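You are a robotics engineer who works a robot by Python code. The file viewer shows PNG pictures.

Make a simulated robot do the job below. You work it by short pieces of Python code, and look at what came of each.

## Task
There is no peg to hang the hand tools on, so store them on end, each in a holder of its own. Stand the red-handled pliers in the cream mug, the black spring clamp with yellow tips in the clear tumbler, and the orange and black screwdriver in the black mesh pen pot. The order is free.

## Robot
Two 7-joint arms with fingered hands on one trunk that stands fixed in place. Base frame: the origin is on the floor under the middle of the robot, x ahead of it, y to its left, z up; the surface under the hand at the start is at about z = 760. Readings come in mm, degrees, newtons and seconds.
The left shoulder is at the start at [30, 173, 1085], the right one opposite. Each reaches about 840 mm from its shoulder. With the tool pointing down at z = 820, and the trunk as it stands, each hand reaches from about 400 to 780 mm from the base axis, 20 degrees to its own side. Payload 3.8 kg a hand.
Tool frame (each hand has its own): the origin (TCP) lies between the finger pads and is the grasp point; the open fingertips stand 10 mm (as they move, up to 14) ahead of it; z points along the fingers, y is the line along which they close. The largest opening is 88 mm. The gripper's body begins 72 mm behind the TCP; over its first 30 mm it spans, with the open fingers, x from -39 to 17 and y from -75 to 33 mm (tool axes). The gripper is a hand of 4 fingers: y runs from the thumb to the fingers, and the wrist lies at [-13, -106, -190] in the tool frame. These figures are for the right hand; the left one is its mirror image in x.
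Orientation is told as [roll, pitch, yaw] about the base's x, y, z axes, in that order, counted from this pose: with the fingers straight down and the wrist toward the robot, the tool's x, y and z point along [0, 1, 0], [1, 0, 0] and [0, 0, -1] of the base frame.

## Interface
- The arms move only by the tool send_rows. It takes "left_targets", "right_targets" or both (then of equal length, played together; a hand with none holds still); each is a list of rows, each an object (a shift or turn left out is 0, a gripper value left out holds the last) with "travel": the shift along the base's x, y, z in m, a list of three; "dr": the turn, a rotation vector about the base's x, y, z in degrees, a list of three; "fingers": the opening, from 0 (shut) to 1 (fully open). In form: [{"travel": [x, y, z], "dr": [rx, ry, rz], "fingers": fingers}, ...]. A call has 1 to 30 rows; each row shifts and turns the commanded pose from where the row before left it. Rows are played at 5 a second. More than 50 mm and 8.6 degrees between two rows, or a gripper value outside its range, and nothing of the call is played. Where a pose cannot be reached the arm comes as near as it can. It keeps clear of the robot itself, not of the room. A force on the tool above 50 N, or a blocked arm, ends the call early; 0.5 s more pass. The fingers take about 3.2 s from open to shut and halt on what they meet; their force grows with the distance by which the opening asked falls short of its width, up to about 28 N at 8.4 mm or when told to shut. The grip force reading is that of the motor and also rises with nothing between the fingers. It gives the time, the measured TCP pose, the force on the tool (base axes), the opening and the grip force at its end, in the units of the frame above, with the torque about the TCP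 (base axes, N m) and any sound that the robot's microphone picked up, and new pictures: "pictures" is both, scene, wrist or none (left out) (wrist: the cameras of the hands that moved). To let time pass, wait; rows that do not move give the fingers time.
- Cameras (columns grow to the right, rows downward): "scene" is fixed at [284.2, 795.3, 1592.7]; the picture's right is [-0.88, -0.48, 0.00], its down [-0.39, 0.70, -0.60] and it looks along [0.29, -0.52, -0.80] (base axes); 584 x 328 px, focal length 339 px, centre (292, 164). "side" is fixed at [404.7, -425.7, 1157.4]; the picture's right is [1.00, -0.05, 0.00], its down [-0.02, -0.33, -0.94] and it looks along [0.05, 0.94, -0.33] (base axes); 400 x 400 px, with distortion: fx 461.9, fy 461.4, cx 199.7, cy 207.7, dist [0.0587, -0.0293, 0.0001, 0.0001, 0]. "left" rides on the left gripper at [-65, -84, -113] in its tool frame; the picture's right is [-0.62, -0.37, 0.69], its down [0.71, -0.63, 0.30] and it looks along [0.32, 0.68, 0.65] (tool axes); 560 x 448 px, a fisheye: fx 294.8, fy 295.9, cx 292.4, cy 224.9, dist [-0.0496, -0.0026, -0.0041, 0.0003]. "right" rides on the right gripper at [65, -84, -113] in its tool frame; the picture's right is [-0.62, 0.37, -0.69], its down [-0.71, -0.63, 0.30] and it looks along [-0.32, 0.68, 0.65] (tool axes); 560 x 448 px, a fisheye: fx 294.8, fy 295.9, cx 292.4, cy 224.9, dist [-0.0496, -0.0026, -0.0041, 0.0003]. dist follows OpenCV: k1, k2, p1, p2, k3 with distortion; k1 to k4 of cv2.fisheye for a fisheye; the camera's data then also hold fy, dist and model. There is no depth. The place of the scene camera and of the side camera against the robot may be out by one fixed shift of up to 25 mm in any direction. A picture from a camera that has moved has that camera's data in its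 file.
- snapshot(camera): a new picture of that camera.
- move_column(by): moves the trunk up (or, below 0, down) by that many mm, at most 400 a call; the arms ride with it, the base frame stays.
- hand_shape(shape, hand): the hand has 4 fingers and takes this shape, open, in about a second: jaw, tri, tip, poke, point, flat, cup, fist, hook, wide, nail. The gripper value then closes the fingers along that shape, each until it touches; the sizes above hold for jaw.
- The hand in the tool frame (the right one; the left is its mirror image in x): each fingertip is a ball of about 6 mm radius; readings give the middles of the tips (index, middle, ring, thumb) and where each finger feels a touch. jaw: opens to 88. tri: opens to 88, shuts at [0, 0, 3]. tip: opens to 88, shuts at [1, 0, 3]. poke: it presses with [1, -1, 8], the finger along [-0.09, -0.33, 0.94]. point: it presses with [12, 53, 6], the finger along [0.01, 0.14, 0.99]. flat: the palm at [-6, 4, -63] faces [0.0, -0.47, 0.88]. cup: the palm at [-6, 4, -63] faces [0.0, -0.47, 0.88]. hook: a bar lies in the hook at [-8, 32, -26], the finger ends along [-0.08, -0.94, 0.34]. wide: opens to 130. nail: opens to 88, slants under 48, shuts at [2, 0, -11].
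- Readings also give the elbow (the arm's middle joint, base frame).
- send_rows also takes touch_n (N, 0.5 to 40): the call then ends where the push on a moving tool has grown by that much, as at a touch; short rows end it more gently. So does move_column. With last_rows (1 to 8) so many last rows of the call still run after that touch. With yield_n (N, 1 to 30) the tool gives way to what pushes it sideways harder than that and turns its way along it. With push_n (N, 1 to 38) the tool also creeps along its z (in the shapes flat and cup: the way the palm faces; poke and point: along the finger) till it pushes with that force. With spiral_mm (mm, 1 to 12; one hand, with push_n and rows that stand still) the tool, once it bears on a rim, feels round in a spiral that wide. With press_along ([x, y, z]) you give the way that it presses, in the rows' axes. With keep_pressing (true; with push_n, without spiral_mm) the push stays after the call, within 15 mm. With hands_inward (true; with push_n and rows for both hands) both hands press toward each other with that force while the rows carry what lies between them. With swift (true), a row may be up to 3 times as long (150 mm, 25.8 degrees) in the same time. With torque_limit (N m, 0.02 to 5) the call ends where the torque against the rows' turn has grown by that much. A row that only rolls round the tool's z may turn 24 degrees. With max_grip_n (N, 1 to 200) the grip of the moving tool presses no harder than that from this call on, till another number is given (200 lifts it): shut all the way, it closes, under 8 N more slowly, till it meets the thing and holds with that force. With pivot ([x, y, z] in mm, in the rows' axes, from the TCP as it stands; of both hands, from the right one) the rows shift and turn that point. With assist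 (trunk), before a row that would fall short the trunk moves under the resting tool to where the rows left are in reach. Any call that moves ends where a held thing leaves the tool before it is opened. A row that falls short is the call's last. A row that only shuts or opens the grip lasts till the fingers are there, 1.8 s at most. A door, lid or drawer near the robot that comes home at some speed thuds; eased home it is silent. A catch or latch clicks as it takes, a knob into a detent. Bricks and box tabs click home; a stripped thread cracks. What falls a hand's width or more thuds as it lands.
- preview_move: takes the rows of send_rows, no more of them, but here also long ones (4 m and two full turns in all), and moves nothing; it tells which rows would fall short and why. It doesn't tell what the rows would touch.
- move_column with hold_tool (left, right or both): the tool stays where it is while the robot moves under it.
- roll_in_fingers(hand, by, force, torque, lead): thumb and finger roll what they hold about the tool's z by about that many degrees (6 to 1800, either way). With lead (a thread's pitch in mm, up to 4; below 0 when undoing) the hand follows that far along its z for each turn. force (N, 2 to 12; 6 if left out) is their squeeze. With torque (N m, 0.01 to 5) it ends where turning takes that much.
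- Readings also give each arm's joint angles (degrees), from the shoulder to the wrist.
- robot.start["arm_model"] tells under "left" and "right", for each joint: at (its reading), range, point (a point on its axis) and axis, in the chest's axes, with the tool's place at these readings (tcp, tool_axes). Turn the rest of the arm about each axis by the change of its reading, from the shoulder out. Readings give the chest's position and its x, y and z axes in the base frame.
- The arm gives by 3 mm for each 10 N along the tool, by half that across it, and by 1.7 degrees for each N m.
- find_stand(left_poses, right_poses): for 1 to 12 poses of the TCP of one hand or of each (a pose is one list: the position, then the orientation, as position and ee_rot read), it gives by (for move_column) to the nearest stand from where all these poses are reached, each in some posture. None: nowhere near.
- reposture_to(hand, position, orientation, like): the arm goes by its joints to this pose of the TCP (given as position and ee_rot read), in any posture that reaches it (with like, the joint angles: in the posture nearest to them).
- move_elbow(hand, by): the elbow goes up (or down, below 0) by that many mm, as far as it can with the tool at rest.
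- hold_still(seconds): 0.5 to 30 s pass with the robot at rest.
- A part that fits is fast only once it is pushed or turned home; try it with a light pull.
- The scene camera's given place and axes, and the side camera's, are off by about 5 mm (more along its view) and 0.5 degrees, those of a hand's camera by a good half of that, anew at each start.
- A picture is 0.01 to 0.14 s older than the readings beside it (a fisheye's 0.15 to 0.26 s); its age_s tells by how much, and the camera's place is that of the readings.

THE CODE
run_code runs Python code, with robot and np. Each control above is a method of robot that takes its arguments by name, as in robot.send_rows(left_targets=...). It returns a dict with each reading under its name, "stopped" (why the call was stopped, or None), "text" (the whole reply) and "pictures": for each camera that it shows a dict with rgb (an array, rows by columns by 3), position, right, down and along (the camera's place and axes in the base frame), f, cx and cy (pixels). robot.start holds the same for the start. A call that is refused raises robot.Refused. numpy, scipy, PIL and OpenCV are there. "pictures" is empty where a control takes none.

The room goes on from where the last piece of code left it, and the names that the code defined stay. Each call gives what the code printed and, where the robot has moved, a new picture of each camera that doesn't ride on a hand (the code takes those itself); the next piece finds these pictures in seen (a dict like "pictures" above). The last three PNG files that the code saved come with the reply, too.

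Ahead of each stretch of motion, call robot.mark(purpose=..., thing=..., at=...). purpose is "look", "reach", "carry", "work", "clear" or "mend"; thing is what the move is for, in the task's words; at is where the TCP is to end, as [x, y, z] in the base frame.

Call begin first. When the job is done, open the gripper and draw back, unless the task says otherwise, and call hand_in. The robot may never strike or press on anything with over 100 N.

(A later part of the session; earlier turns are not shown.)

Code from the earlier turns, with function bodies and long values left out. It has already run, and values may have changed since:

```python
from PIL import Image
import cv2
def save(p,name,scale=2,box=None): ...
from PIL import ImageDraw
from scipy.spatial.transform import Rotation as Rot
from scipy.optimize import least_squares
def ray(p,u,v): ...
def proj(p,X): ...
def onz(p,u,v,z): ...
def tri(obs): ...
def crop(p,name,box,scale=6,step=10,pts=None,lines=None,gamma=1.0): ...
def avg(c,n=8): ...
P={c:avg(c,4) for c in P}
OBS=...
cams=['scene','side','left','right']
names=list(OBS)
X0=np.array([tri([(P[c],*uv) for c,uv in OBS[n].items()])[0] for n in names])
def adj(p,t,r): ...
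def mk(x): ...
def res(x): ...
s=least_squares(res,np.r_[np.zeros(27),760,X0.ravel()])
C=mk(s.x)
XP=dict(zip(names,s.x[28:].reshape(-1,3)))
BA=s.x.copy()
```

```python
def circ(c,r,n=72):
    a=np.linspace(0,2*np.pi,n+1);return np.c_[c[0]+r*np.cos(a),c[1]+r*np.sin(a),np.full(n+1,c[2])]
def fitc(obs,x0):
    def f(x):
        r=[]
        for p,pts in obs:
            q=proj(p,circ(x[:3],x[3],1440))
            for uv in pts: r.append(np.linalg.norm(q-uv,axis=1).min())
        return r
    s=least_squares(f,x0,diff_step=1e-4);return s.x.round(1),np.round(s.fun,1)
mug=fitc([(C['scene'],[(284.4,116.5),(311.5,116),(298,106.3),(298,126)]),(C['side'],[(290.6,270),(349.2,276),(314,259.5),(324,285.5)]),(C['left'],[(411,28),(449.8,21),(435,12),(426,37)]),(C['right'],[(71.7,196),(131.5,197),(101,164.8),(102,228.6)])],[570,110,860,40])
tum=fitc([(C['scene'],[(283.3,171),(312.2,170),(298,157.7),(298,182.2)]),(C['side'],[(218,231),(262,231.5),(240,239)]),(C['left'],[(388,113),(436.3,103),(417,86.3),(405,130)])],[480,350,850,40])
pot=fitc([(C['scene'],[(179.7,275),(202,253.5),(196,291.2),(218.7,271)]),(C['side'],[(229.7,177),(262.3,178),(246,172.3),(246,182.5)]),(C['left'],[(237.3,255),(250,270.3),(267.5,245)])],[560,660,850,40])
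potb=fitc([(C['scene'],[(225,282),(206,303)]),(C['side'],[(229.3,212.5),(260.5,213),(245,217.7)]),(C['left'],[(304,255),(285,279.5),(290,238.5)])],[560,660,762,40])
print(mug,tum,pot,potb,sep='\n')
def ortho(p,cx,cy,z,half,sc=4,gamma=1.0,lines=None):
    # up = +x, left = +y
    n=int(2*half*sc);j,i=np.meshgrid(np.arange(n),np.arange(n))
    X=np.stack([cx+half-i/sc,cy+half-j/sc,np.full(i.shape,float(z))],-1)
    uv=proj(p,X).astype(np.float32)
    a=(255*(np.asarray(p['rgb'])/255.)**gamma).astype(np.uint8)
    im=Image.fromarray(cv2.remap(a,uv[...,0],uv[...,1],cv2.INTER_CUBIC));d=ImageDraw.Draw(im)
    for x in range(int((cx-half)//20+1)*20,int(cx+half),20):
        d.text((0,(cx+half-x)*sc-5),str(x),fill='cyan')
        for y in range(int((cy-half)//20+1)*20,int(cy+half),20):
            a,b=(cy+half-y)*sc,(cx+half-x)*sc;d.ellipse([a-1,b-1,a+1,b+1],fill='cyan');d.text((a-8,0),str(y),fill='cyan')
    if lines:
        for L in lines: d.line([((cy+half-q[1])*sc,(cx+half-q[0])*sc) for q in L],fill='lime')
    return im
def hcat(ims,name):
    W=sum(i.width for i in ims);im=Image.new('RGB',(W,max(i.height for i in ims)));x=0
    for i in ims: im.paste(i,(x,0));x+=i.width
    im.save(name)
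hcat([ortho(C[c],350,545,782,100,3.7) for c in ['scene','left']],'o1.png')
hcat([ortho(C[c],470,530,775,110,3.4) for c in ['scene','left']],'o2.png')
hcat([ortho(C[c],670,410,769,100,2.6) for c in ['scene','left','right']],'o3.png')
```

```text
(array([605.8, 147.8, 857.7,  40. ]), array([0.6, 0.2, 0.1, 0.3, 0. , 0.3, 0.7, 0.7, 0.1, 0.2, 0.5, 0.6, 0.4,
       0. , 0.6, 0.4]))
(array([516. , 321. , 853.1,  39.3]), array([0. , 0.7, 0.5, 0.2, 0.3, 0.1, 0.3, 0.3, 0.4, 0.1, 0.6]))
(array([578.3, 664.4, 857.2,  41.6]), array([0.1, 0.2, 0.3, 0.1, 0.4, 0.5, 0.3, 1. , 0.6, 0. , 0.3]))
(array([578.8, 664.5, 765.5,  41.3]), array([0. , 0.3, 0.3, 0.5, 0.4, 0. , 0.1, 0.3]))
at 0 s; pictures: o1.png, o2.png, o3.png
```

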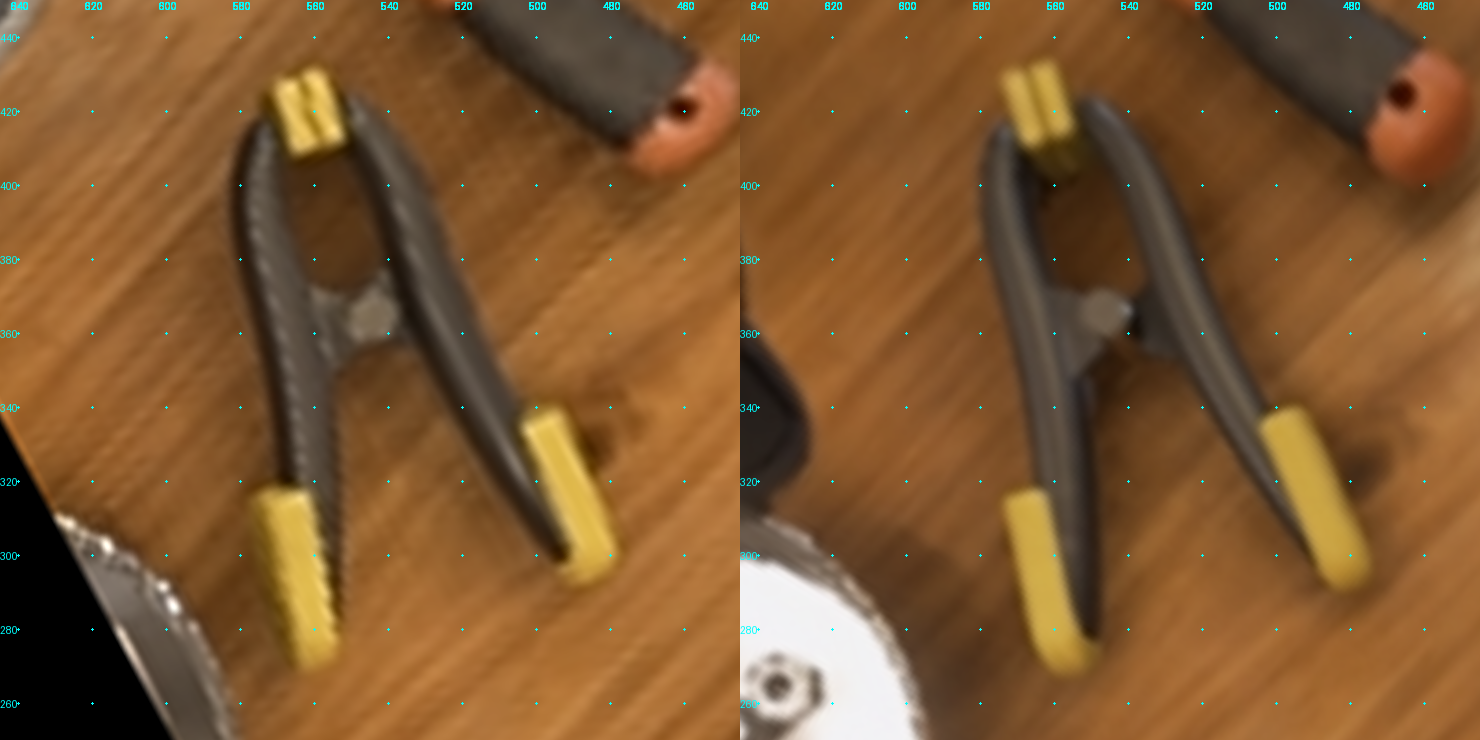

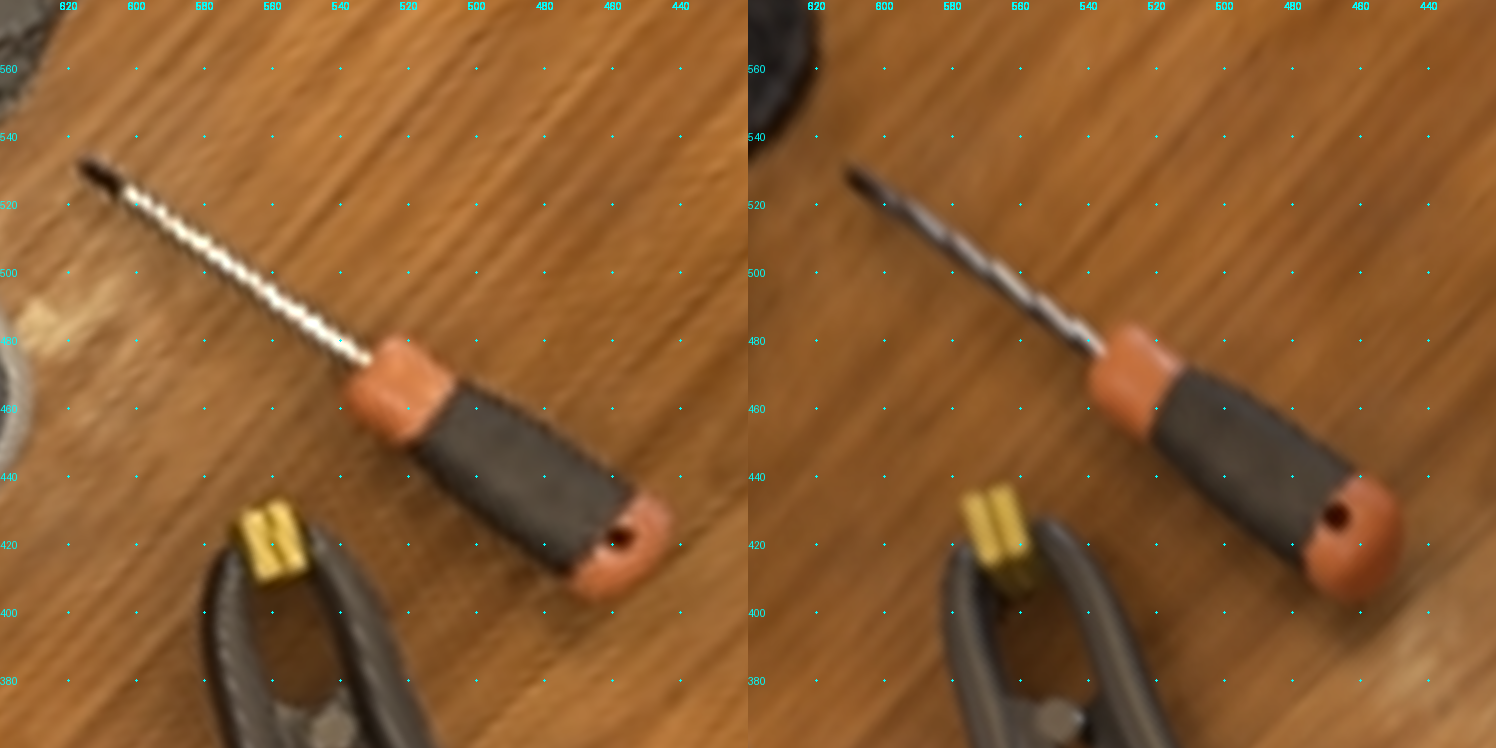

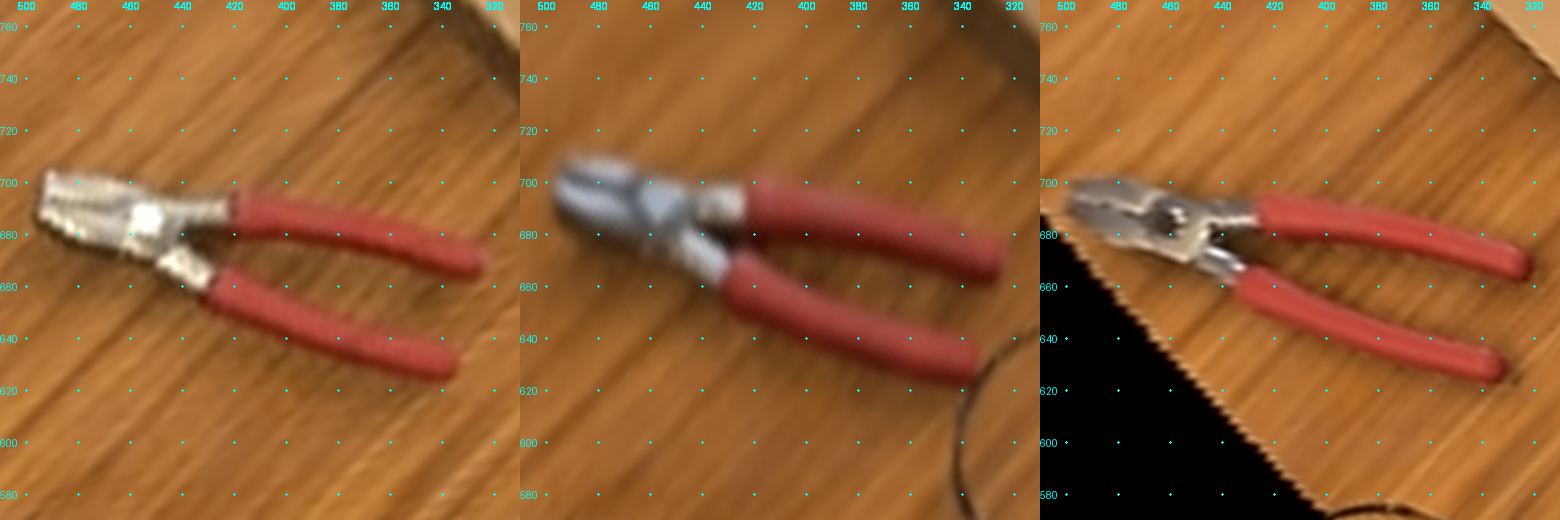

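```python
bowl=fitc([(C['scene'],[(337,317.7),(315.5,327),(361.5,327)]),(C['side'],[(78,203),(140,200),(113,191.5)]),(C['left'],[(330,388),(366,373),(400,390),(320,420),(414,425)])],[270,650,800,65]);print('bowl',bowl)
for z in (860,870,880,890):
    print(z,[onz(C['scene'],u,v,z)[:2].round() .tolist()for u,v in [(135,326),(170,315.5),(247,292),(261,299),(268.5,327)]],[onz(C['side'],u,v,z)[:2].round().tolist() for u,v in [(192,171),(269,150),(127,157)]],[onz(C['left'],u,v,z)[:2].round().tolist() for u,v in [(274,305),(268.5,357),(263,390)]])
AM=robot.start['arm_model']['left'];CH=np.array(robot.start['chest position'])
R0=np.array([[0,1,0],[1,0,0],[0,0,-1.]]).T
def fk(q,ch=CH):
    R=np.eye(3);t=np.zeros(3);pts=[]
    for i in range(7):
        a=np.array(AM['axis'][i]);p=np.array(AM['point'][i]);pts.append(R@p+t+ch)
        Ri=Rot.from_rotvec(a/np.linalg.norm(a)*np.radians(q[i]-AM['at'][i])).as_matrix()
        t=R@(p-Ri@p)+t;R=R@Ri
    return R@np.array(AM['tcp'])+t+ch,R@np.array(AM['tool_axes']).T,np.array(pts)
RG=np.array(AM['range'])
def ik(p,R,q0):
    q0=np.array(q0,float)
    def f(q):
        a,b,_=fk(q);return np.r_[a-p,5*np.degrees(Rot.from_matrix(b@R.T).as_rotvec()),0.02*(q-q0)]
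    s=least_squares(f,np.clip(q0,RG[:,0]+3,RG[:,1]-3),bounds=(RG[:,0]+2,RG[:,1]-2));return s.x,np.linalg.norm(s.fun[:6])
def Rpick(head):  # tool x along heading, z down
    return Rot.from_euler('z',head-90,degrees=True).as_matrix()@R0
def Rplace(a,th):
    a,th=np.radians([a,th]);z=np.array([np.cos(a)*np.cos(th),np.sin(a)*np.cos(th),-np.sin(th)]);y=np.array([-np.sin(a),np.cos(a),0]);return np.c_[np.cross(y,z),y,z]
def rpy(R): return Rot.from_matrix(R@R0.T).as_euler('xyz',degrees=True)
def Rof(e): return Rot.from_euler('xyz',e,degrees=True).as_matrix()@R0
q0=AM['at']
for n,p,R in [('pl',[659,370,776],Rpick(74.8)),('cl',[301,526,778],Rpick(17)),('cl1',[312,490,778],Rpick(27)),('sd',[438,485,782],Rpick(53.3))]+[('mug%d'%a,[615,125,895],Rplace(a,17)) for a in (-105,-85,-65,-45)]+[('tum%d'%a,[520,300,900],Rplace(a,15)) for a in (-120,-100,-80,-60,-40)]+[('pot%d'%a,[578+50*np.cos(np.radians(a)),664+50*np.sin(np.radians(a)),900],Rplace(a,31)) for a in (-100,-80,-60,-40,-20,0)]:
    q,e=ik(np.array(p),R,q0);print(n,q.round(),round(e,1),'elbow',fk(q)[2][3].round(),'wrist',fk(q)[2][5].round())
```

```text
bowl (array([239.4, 660.6, 800.6,  75.5]), array([0.3, 0.2, 0.1, 0.6, 0.1, 0.1, 0.4, 0.3, 0.9, 0.3, 1.1]))
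860 [[623.0, 812.0], [575.0, 764.0], [463.0, 652.0], [430.0, 650.0], [390.0, 689.0]] [[446.0, 715.0], [695.0, 965.0], [266.0, 878.0]] [[452.0, 666.0], [390.0, 716.0], [350.0, 754.0]]
870 [[618.0, 811.0], [571.0, 764.0], [461.0, 654.0], [428.0, 652.0], [388.0, 690.0]] [[445.0, 677.0], [685.0, 919.0], [270.0, 835.0]] [[445.0, 657.0], [384.0, 706.0], [346.0, 743.0]]
880 [[614.0, 811.0], [567.0, 764.0], [458.0, 656.0], [426.0, 654.0], [387.0, 691.0]] [[443.0, 639.0], [675.0, 872.0], [275.0, 791.0]] [[437.0, 649.0], [379.0, 696.0], [342.0, 732.0]]
890 [[609.0, 811.0], [563.0, 765.0], [456.0, 658.0], [424.0, 656.0], [385.0, 693.0]] [[442.0, 600.0], [666.0, 825.0], [279.0, 747.0]] [[430.0, 641.0], [373.0, 686.0], [337.0, 720.0]]
pl [ 23.  70.  -9.  49.  32.  29. -69.] 0.0 elbow [ 317.  320. 1116.] wrist [560. 410. 966.]
cl [  63.   49.    2.   75.   16.   66. -144.] 0.0 elbow [ 152.  460. 1176.] wrist [282. 631. 968.]
cl1 [  63.   45.    5.   87.   22.   54. -140.] 0.0 elbow [ 144.  454. 1200.] wrist [275. 590. 968.]
sd [  54.   49.    6.   80.   32.   40. -116.] 0.0 elbow [ 188.  438. 1185.] wrist [361. 558. 972.]
mug-105 [ 27.  71.  13.  59.  55.  60. -49.] 0.0 elbow [ 314.  326. 1109.] wrist [561. 331. 938.]
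mug-85 [ 34.  62.  22.  86.  82.  38. -76.] 0.0 elbow [ 284.  365. 1143.] wrist [493. 300. 938.]
mug-65 [  21.   56.    6.  103.  134.   49. -107.] 0.0 elbow [ 298.  319. 1192.] wrist [441. 248. 938.]
mug-45 [  38.   65.   33.  111.  162.   57. -146.] 13.8 elbow [ 281.  372. 1130.] wrist [409. 192. 928.]
tum-120 [ 39.  78.   6.  30.  45. 101. -42.] 0.1 elbow [ 283.  371. 1050.] wrist [521. 514. 937.]
tum-100 [ 46.  60.  10.  68.  54.  74. -55.] 0.0 elbow [ 240.  415. 1134.] wrist [448. 502. 937.]
tum-80 [ 53.  52.  15.  92.  74.  56. -72.] 0.0 elbow [ 203.  433. 1174.] wrist [383. 465. 937.]
tum-60 [ 49.  46.  10. 110. 109.  55. -98.] 0.0 elbow [ 201.  421. 1205.] wrist [335. 409. 937.]
tum-40 [  38.   45.    2.  123.  144.   68. -114.] 0.0 elbow [ 229.  389. 1221.] wrist [309. 339. 937.]
pot-100 [ 54.  74.  -0.  13.  50.  88. -42.] 131.6 elbow [ 216.  436. 1048.] wrist [ 388.  679. 1015.]
pot-80 [ 55.  75.   6.  13.  50.  75. -33.] 86.5 elbow [ 216.  435. 1042.] wrist [ 389.  677. 1002.]
pot-60 [ 54.  76.   7.  13.  51.  61. -26.] 43.7 elbow [ 221.  431. 1037.] wrist [398. 668. 993.]
pot-40 [ 52.  77.   5.  13.  53.  45. -18.] 5.5 elbow [ 230.  423. 1035.] wrist [415. 654. 988.]
pot-20 [ 54.  63.  17.  47.  82.  13. -51.] 0.0 elbow [ 215.  438. 1112.] wrist [430. 605. 987.]
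pot0 [ 58.  65.  38.  54.  32. -21.  -8.] 0.0 elbow [ 208.  443. 1104.] wrist [459. 558. 987.]
at 0 s; pictures: none, as the robot has not moved
```

```python
from scipy.interpolate import PchipInterpolator
from scipy.spatial.transform import Slerp
crop(P['side'],'h1.png',(0,0,200,130),6,gamma=0.6)
crop(P['scene'],'h2.png',(300,0,420,70),8,gamma=0.6)
last=robot.start
def cur(): return np.array(last['left_position'],float),Rof(last['left_ee_rot'])
def path(wps,start=None,vmax=36,wmax=7.0,f0=None,f1=None,fspan=(0,1),blend=60,ease=True):
    # wps: list of (pos,R); corners are rounded
    p0,Rs=start if start is not None else cur()
    ps=[p0]+[np.array(w[0],float) for w in wps];Rr=[Rs]+[w[1] for w in wps]
    d=[max(np.linalg.norm(ps[i+1]-ps[i])/vmax,np.degrees(Rot.from_matrix(Rr[i+1]@Rr[i].T).magnitude())/wmax,1e-3) for i in range(len(wps))]
    T=np.r_[0,np.cumsum(d)];sl=Slerp(T,Rot.from_matrix(np.array(Rr)));ps=np.array(ps)
    def at(t):
        h=min(blend/vmax,t,T[-1]-t);ts=np.clip(np.linspace(t-h,t+h,21),0,T[-1])
        return np.array([np.interp(ts,T,ps[:,k]).mean() for k in range(3)]),sl(ts).mean().as_matrix()
    n=1
    while True:
        k=np.arange(n);w=np.minimum(1,np.minimum(k+1,n-k)/3.) if ease else np.ones(n)
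        if w.sum()>=T[-1]:break
        n+=1
    ts=np.minimum(np.cumsum(w)/w.sum()*T[-1],T[-1]);rows=[];poses=[];pp,RR=p0,Rs
    for i,t in enumerate(ts):
        p,R=at(t);row=dict(travel=((p-pp)/1000).tolist(),dr=np.degrees(Rot.from_matrix(R@RR.T).as_rotvec()).tolist())
        if f1 is not None and t/T[-1]>=fspan[0]: row['fingers']=float(f1)
        rows.append(row);poses.append((p,R));pp,RR=p,R
    return rows,poses
def show(r):
    print('\n'.join(l for l in r['text'].split('\n') if not l.startswith(('right_','chest axes','trunk travel'))))
def send(rows,**k):
    global last
    last=robot.send_rows(left_targets=rows,**k);show(last);return last
G1=np.array([659.5,369.3,776.]);RG1=Rpick(75.2)
rows,poses=path([([640,378,925],RG1),(G1+[0,0,45],RG1)],f1=74/88,fspan=(.3,1),vmax=42)
print(len(rows),np.array([p for p,_ in poses]).round())
print('cam',np.array([p+R@[-65,-84,-113] for p,R in poses]).round()[-7:])
print(robot.preview_move(left_targets=rows+[dict(travel=[0,0,-.046])])['text'])
```

```text
14 [[ 326.  485. 1039.]
 [ 350.  477. 1030.]
 [ 385.  465. 1018.]
 [ 420.  453. 1005.]
 [ 455.  441.  992.]
 [ 490.  429.  980.]
 [ 525.  417.  967.]
 [ 560.  405.  954.]
 [ 595.  393.  941.]
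 [ 622.  384.  922.]
 [ 642.  377.  894.]
 [ 652.  373.  859.]
 [ 657.  370.  834.]
 [ 660.  369.  821.]]
cam [[ 465.  358. 1067.]
 [ 498.  349. 1054.]
 [ 525.  341. 1035.]
 [ 544.  335. 1007.]
 [ 554.  331.  972.]
 [ 559.  329.  947.]
 [ 562.  328.  934.]]
every row is in reach
left fingertips at the last pose, as now bent (base frame): [[706.0, 351.0, 772.0], [710.0, 365.0, 771.0], [714.0, 378.0, 774.0], [611.0, 381.0, 773.0]]
at 0 s; pictures: scene, side, h1.png, h2.png
```

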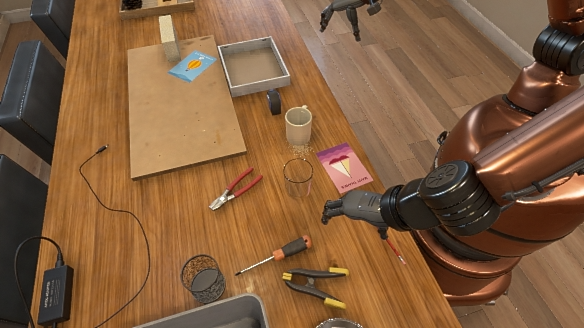

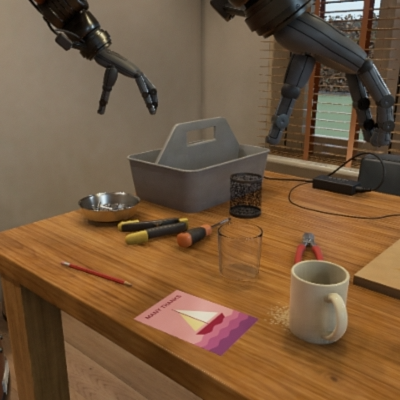

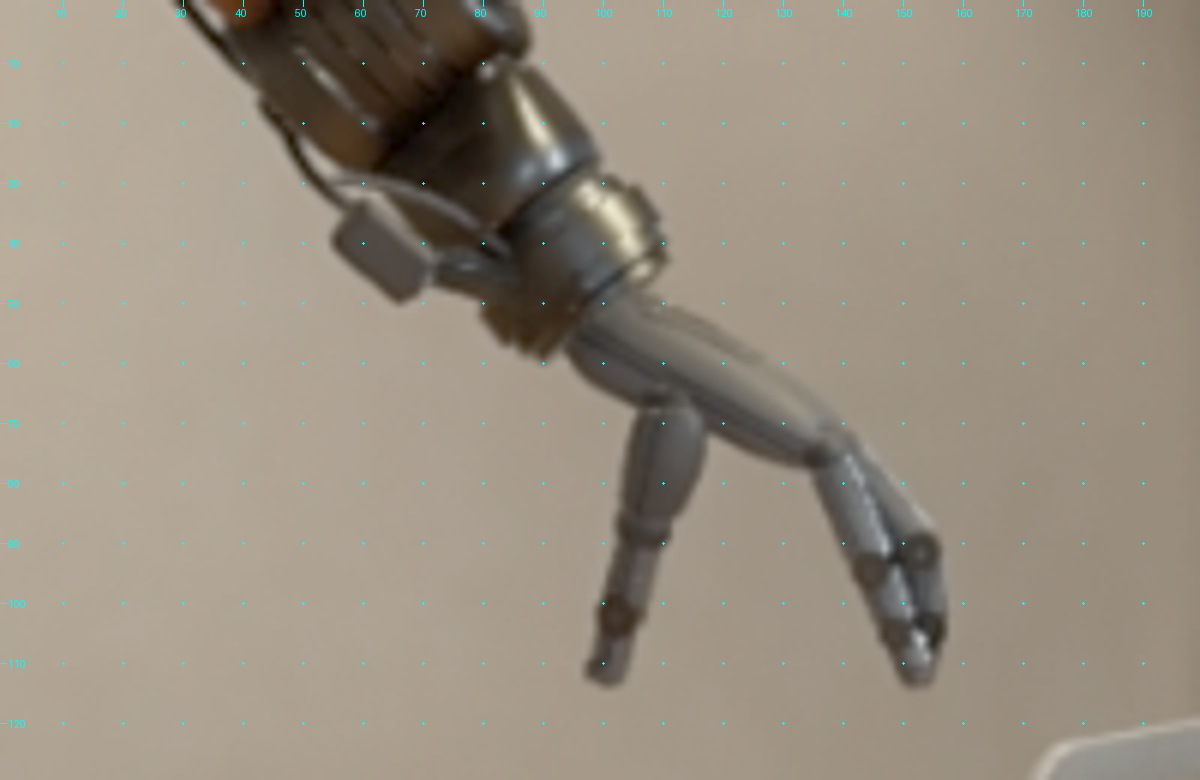

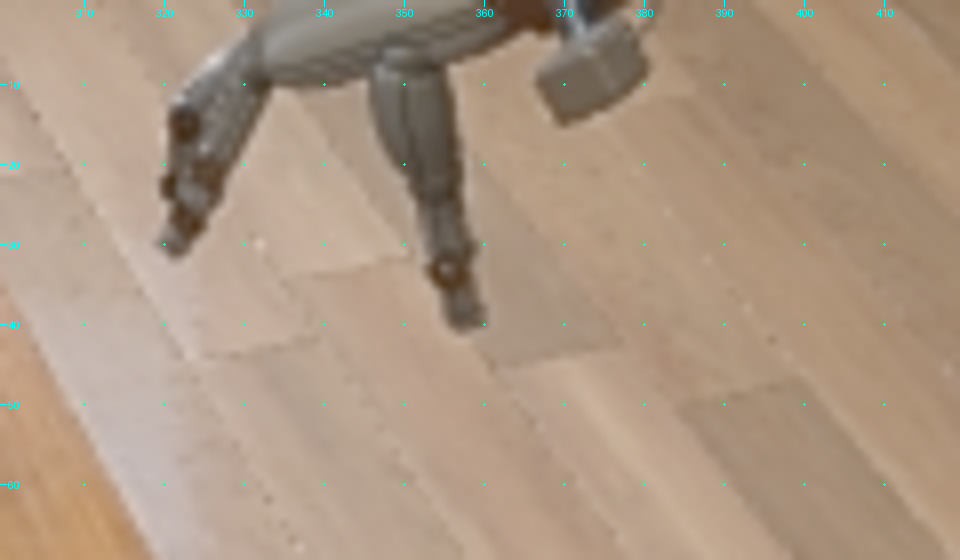

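```python
robot.mark(purpose='reach',thing='red-handled pliers',at=G1.tolist())
r=send(rows)
# corrections of the cameras, the left one kept in the tool frame
Rs0=Rof(robot.start['left_ee_rot'])
dtL=Rs0.T@BA[12:15];drL=Rs0.T@BA[15:18]
def cam(c,n=3):
    p=avg(c,n);RAW.append((c,p,cur()))
    if c=='left':
        R=cur()[1];return adj(p,R@dtL,R@drL)
    i=cams.index(c);return adj(p,BA[6*i:6*i+3]+(BA[24:27] if i<2 else 0),BA[6*i+3:6*i+6])
RAW=[]
def tips():
    p,R=cur();return np.array([p+R@t for t in np.array(last['left_fingertips'])])
L1=cam('left');S1=cam('side')
crop(L1,'l.png',(0,0,560,448),2.2,20,pts=tips(),lines=[circ(tum[0][:3],tum[0][3]),circ(pot[0][:3],pot[0][3])])
crop(S1,'s.png',(180,80,400,300),4,pts=tips())
ax=RG1[:,0];ay=RG1[:,1]
ortho(L1,670,410,769,100,4,lines=[[G1-45*ax,G1+131*ax],[G1-37*ay,G1+37*ay]]).save('o.png')
```

```text
time: 3.6
left_position: [660.6, 368.1, 820.6]
left_ee_rot: [-0.2, -0.1, -14.7]
left_wrist_force: [0.2, 0.7, -0.6]
left_torque: [0.02, 0.0, -0.02]
left_opening: 75.4
left_finger_force: 0.1
left_shape: jaw
left_fingertips: [[-4.8, 42.8, 4.5], [9.1, 42.8, 4.3], [23.1, 44.4, -0.3], [0.2, -42.6, 2.7]]
left_joint angles: [23.9, 63.1, -2.3, 54.0, 19.6, 28.2, -59.8]
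left_elbow: [305.4, 327.6, 1151.7]
left joints allow a turn about the tool's z of: [20.0, -100.0]
chest position: [-0.8, 0.3, 1084.6]
at 4 s; pictures: scene, side, l.png, s.png, o.png
```

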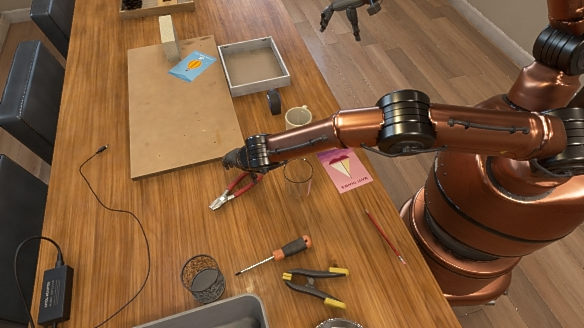

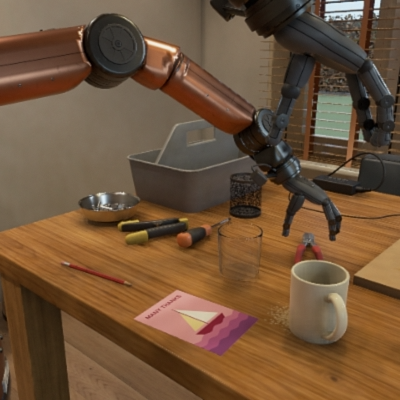

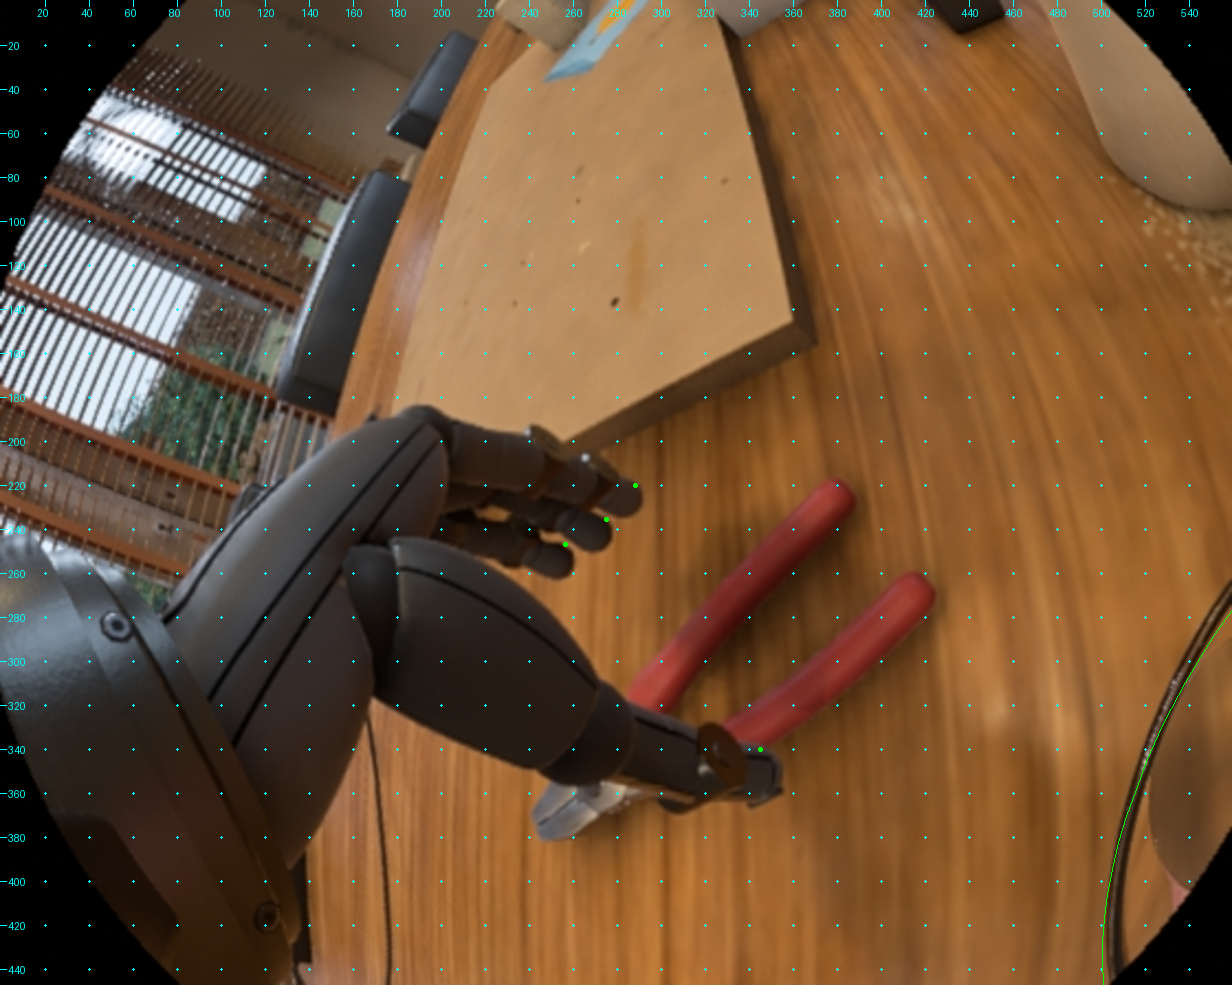

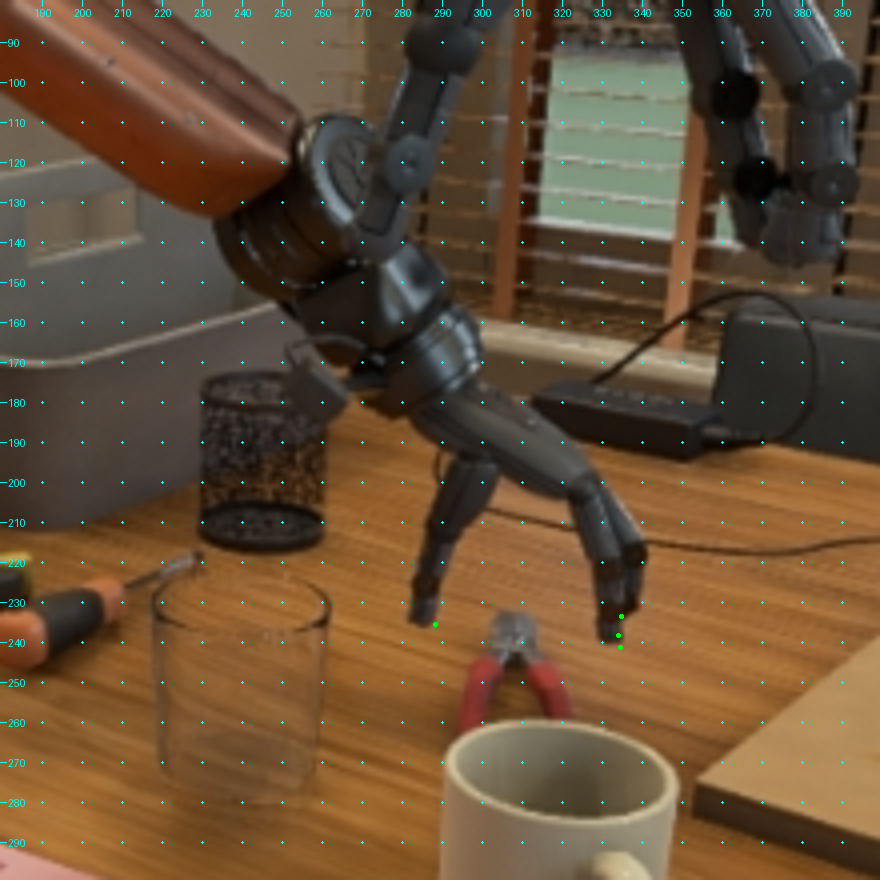

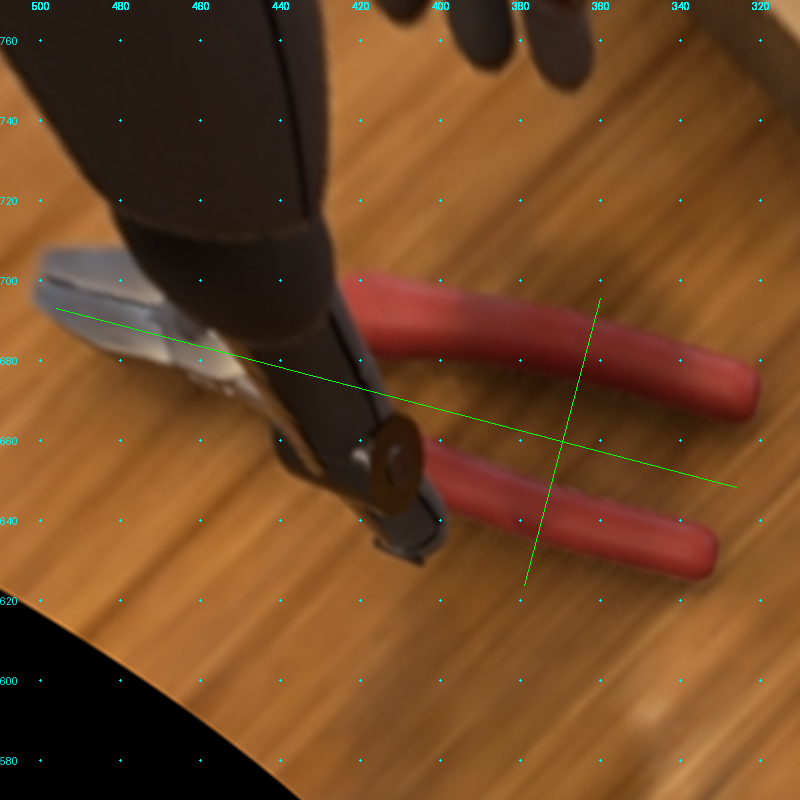

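```python
st=robot.start
def tipsof(r,h):
    p=np.array(r[h+'_position']);R=Rof(r[h+'_ee_rot']);return np.array([p+R@t for t in np.array(r[h+'_fingertips'])])
TL0,TR0,TL1=tipsof(st,'left'),tipsof(st,'right'),tips()
V={'scene':('scene',P['scene'],np.eye(3)),'side':('side',P['side'],np.eye(3)),'left':('left',P['left'],Rs0),'right':('right',P['right'],Rof(st['right_ee_rot'])),'l1':('left',RAW[0][1],RAW[0][2][1])}
KN=[('side',TL0[3],(100.5,110.5)),('side',TL0[0],(152,111)),('scene',TR0[3],(357.3,38.5)),('scene',TR0[0],(321.3,29.5)),
('side',TL1[3],(285.3,232.5)),('side',TL1[0],(331.8,237)),('l1',TL1[0],(283,225.5)),('l1',TL1[1],(269.5,242)),('l1',TL1[2],(252.5,255)),('l1',TL1[3],(345,352)),
('right',TR0[0],(299,212)),('right',TR0[1],(312,229)),('right',TR0[2],(329,242.5)),('right',TR0[3],(222,367)),('side',TR0[3],(274,138))]
OBS['bc']['l1']=(359.5,145);OBS['bs']['l1']=(278.8,136.5)
OBS['bcl']=dict(l1=(370.8,155.5),left=(378,85.3),right=(93.5,121.3),scene=(246.6,153.5),side=(352.8,284))
names=list(OBS)
def mkv(x,c,p,R):
    i=cams.index(c);return adj(p,R@x[6*i:6*i+3]+(x[24:27] if i<2 else 0),R@x[6*i+3:6*i+6])
def res(x):
    Cc={k:mkv(x,*v) for k,v in V.items()};X=x[28:].reshape(-1,3);r=[]
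    for n,Xn in zip(names,X):
        for c,uv in OBS[n].items(): r+=list((proj(Cc[c],Xn)-uv)/(0.5 if c in cams else 1.0))
        if n in ['A','B','C','D','mast','knot','bcl']: r.append((Xn[2]-x[27])/0.4)
    for c,Xk,uv in KN:
        sg=np.hypot(.7,1.2*Cc[c]['f']/np.linalg.norm(Xk-Cc[c]['position']));r+=list((proj(Cc[c],Xk)-uv)/sg)
    for i in range(4):
        r+=list(x[6*i:6*i+3]/(5 if i<2 else 2.5));r+=list(x[6*i+3:6*i+6]/(.5 if i<2 else .3))
    r+=list(x[24:27]/14);r.append((x[27]-ZT[0])/ZT[1])
    return np.array(r)
ZT=(760,3)
def runba():
    global BA,C,XP,names
    names=list(OBS)
    X0=np.array([tri([(V[c][1],*uv) for c,uv in OBS[n].items()])[0] for n in names])
    s=least_squares(res,np.r_[np.zeros(27),760,X0.ravel()]);BA=s.x.copy()
    print(s.cost,s.x[:24].reshape(4,6).round(2),s.x[24:28].round(1))
    C={k:mkv(BA,*v) for k,v in V.items()};XP=dict(zip(names,s.x[28:].reshape(-1,3)))
XP0=dict(XP);runba()
for n in names: print(n,XP[n].round(1),(XP[n]-XP0.get(n,XP[n])).round(1))
print([(c,(proj(C[c],X)-uv).round(1).tolist()) for c,X,uv in KN])
def cam(c,n=3):
    p=avg(c,n);RAW.append((c,p,cur()))
    return mkv(BA,c,p,cur()[1] if c=='left' else V[c][2])
ortho(C['l1'],670,410,BA[27]+7,100,4,lines=[[G1-45*ax,G1+131*ax],[G1-37*ay,G1+37*ay]]).save('o.png')
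```

```text
32.80032401097526 [[-0.04  0.61 -3.92  0.35 -0.35 -0.66]
 [-0.05 -2.53  3.45  0.23 -0.14 -0.27]
 [-1.13  1.07  2.49  0.05 -0.01  0.34]
 [-4.92  4.46  3.04 -0.13 -0.46  0.31]] [-7.000e-01 -1.510e+01 -3.700e+00  7.599e+02]
A [531.8 174.4 759.9] [ 3.5 -6.2 -2.6]
B [464.8  87.9 759.7] [ 2.9 -6.  -2.6]
C [338.  187.3 759.7] [ 2.9 -4.1 -2.5]
D [406.  274.5 759.8] [ 3.5 -4.6 -2.5]
bc [718.6 276.2 775.9] [ 4.8 -7.3 -2.1]
bs [823.2 294.6 779.1] [ 4.4 -8.2 -1.1]
mast [396.9 210.7 759.9] [ 3.2 -4.6 -2.5]
sdtip [540.3 609.  765.3] [ 5.1 -5.8 -2. ]
sdhole [422.8 460.1 791.3] [ 3.9 -4.7 -1.7]
cpiv [369.1 541.1 783.9] [ 4.6 -4.7 -2. ]
cjaw [424.3 557.7 784.6] [ 4.6 -5.1 -1.6]
pend [184.8 390.4 765.1] [ 4.5 -2.7 -1.2]
knot [602.7  35.4 759.8] [ 3.3 -7.1 -2.5]
ph1 [672.7 318.2 765.9] [ 4.7 -6.8 -2.5]
ph2 [632.9 328.1 765.3] [ 4.7 -6.5 -2.7]
pn [698.8 487.9 770.5] [ 5.3 -6.7 -2.6]
bcl [719.1 276.2 760. ] [0. 0. 0.]
[('side', [0.5, -0.7]), ('side', [-0.6, -0.9]), ('scene', [-0.1, 0.2]), ('scene', [0.5, 0.1]), ('side', [0.0, 0.7]), ('side', [-0.6, 1.5]), ('l1', [0.7, 0.5]), ('l1', [0.7, -0.4]), ('l1', [-1.0, -1.9]), ('l1', [-4.6, -2.2]), ('right', [0.3, 1.4]), ('right', [-0.5, -0.0]), ('right', [-1.5, 1.0]), ('right', [2.3, -4.0]), ('side', [-0.6, 1.6])]
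at 4 s; pictures: o.png
```

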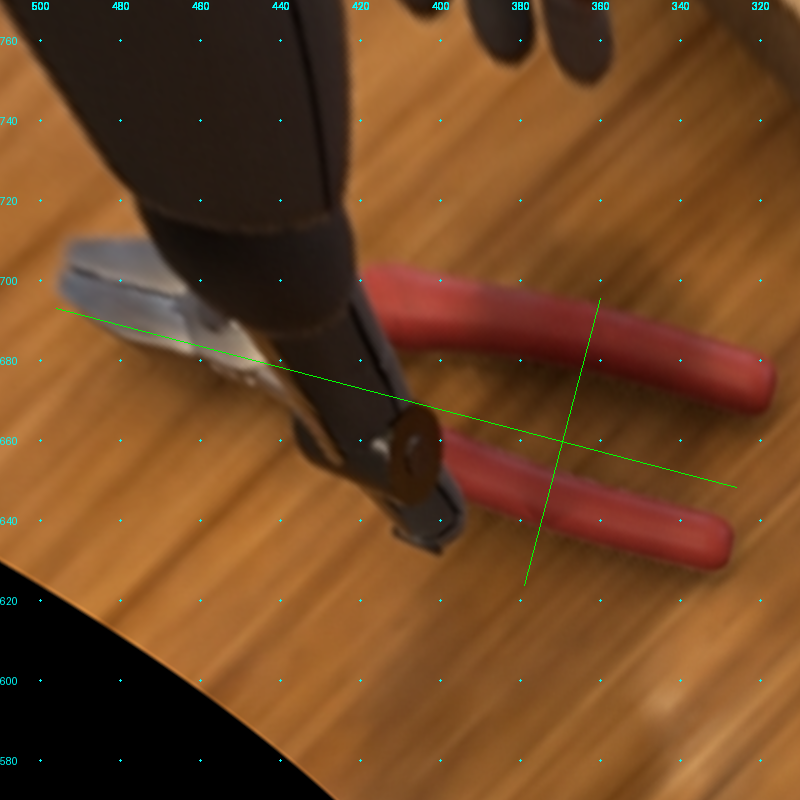

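```python
G1=np.array([665.7,364.2,772.])
robot.mark(purpose='reach',thing='red-handled pliers',at=G1.tolist())
rows,_=path([(G1+[0,0,22],RG1),(G1+[0,0,5],RG1)],vmax=18,blend=8)
r=send(rows)
r=send([dict(travel=[0,0,-.0015])]*6,touch_n=2.5)
print(tips().round(1))
L2=cam('left')
crop(L2,'l.png',(150,130,450,400),4,20,pts=tips())
```

```text
time: 5.0
left_position: [665.3, 365.4, 776.3]
left_ee_rot: [-0.2, 0.0, -14.7]
left_wrist_force: [1.3, -0.1, 0.2]
left_torque: [-0.03, 0.0, 0.04]
left_opening: 75.4
left_finger_force: 0.0
left_shape: jaw
left_fingertips: [[-4.8, 42.8, 4.5], [9.1, 42.8, 4.3], [23.1, 44.4, -0.3], [0.2, -42.6, 2.7]]
left_joint angles: [25.3, 70.0, -1.2, 48.2, 19.5, 27.3, -60.9]
left_elbow: [314.9, 327.4, 1109.2]
left joints allow a turn about the tool's z of: [10.0, -90.0]
chest position: [-0.7, 0.3, 1084.6]
time: 7.0
left_position: [665.6, 364.1, 770.5]
left_ee_rot: [0.2, 0.2, -14.5]
left_wrist_force: [0.8, 0.0, 1.5]
left_torque: [-0.06, -0.05, -0.02]
left_opening: 75.3
left_finger_force: 0.0
left_shape: jaw
left_fingertips: [[-4.8, 42.8, 4.5], [9.6, 43.3, 3.9], [23.1, 44.4, -0.3], [0.2, -42.6, 2.7]]
left_touch: [-, [6.4, 44.9, 9.4], -, -]
left_joint angles: [25.2, 70.8, -1.4, 47.5, 19.2, 26.9, -60.8]
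left_elbow: [314.6, 323.1, 1106.1]
left joints allow a turn about the tool's z of: [10.0, -90.0]
chest position: [-1.0, 0.3, 1084.6]
stopped in row 6 (left hand): the force on the tool changed by as much as was asked; the commanded pose now lies on the row's line, as far along as the tool got
[[705.8 348.8 765.8]
 [709.9 362.6 766.5]
 [714.4 375.3 770.7]
 [624.4 375.  767.9]]
at 7 s; pictures: scene, side, l.png
```

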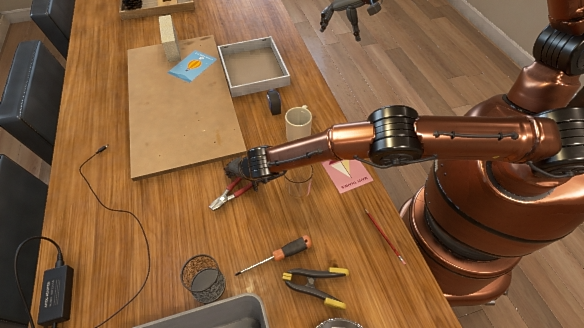

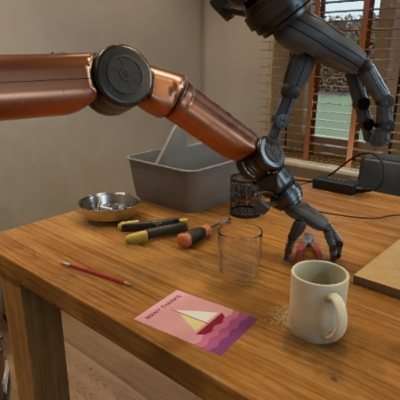

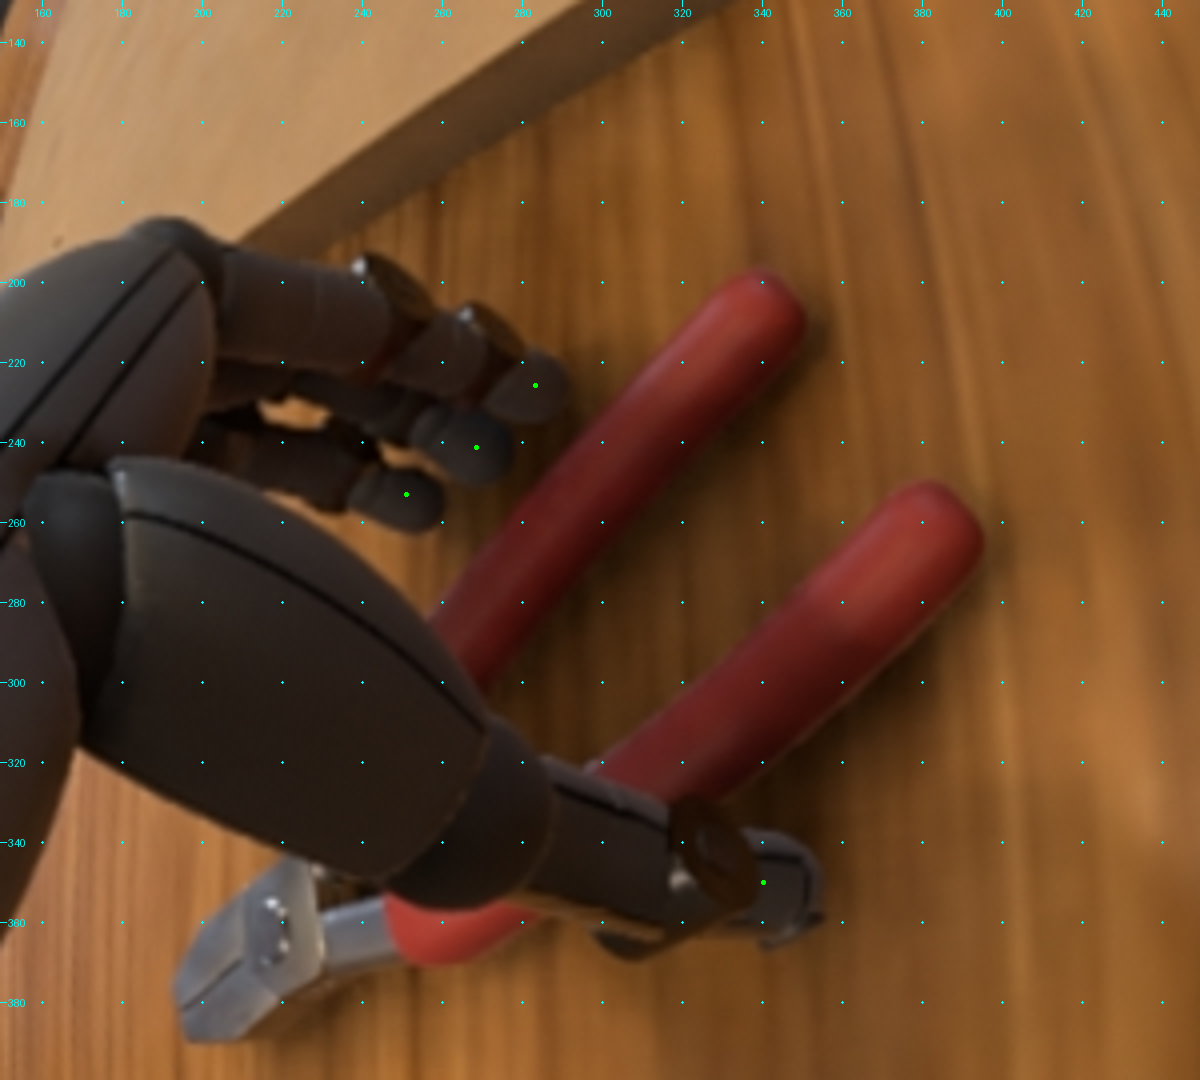

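```python
r=send([dict(travel=[0,0,.0012],fingers=0.6),dict(fingers=0.0),dict(),dict()])
print(tips().round(1))
L3=cam('left')
crop(L3,'l.png',(150,130,450,400),4,20,pts=tips())
```

```text
time: 9.6
left_position: [666.5, 364.6, 772.5]
left_ee_rot: [0.1, 0.4, -14.8]
left_wrist_force: [-1.1, -0.5, 3.0]
left_mean force: [-0.21, -0.03, 1.09]
left_torque: [0.04, 0.02, -0.09]
left_opening: 40.6
left_finger_force: 28.1
left_shape: jaw
left_fingertips: [[-5.2, 28.8, 2.9], [9.9, 28.0, 2.7], [24.5, 27.4, -0.3], [-1.3, -31.4, 2.5]]
left_touch: [[-5.2, 25.3, 3.8], [9.4, 25.0, 4.0], [22.9, 23.7, 1.2], [-1.6, -30.0, 3.7]]
left_joint angles: [25.1, 70.8, -1.6, 47.3, 19.1, 27.4, -60.6]
left_elbow: [316.6, 324.2, 1108.2]
left joints allow a turn about the tool's z of: [10.0, -90.0]
chest position: [-1.0, 0.2, 1084.6]
[[693.  352.2 769.4]
 [696.1 367.  769.6]
 [699.3 381.3 772.7]
 [635.8 371.4 770.2]]
at 10 s; pictures: scene, side, l.png
```

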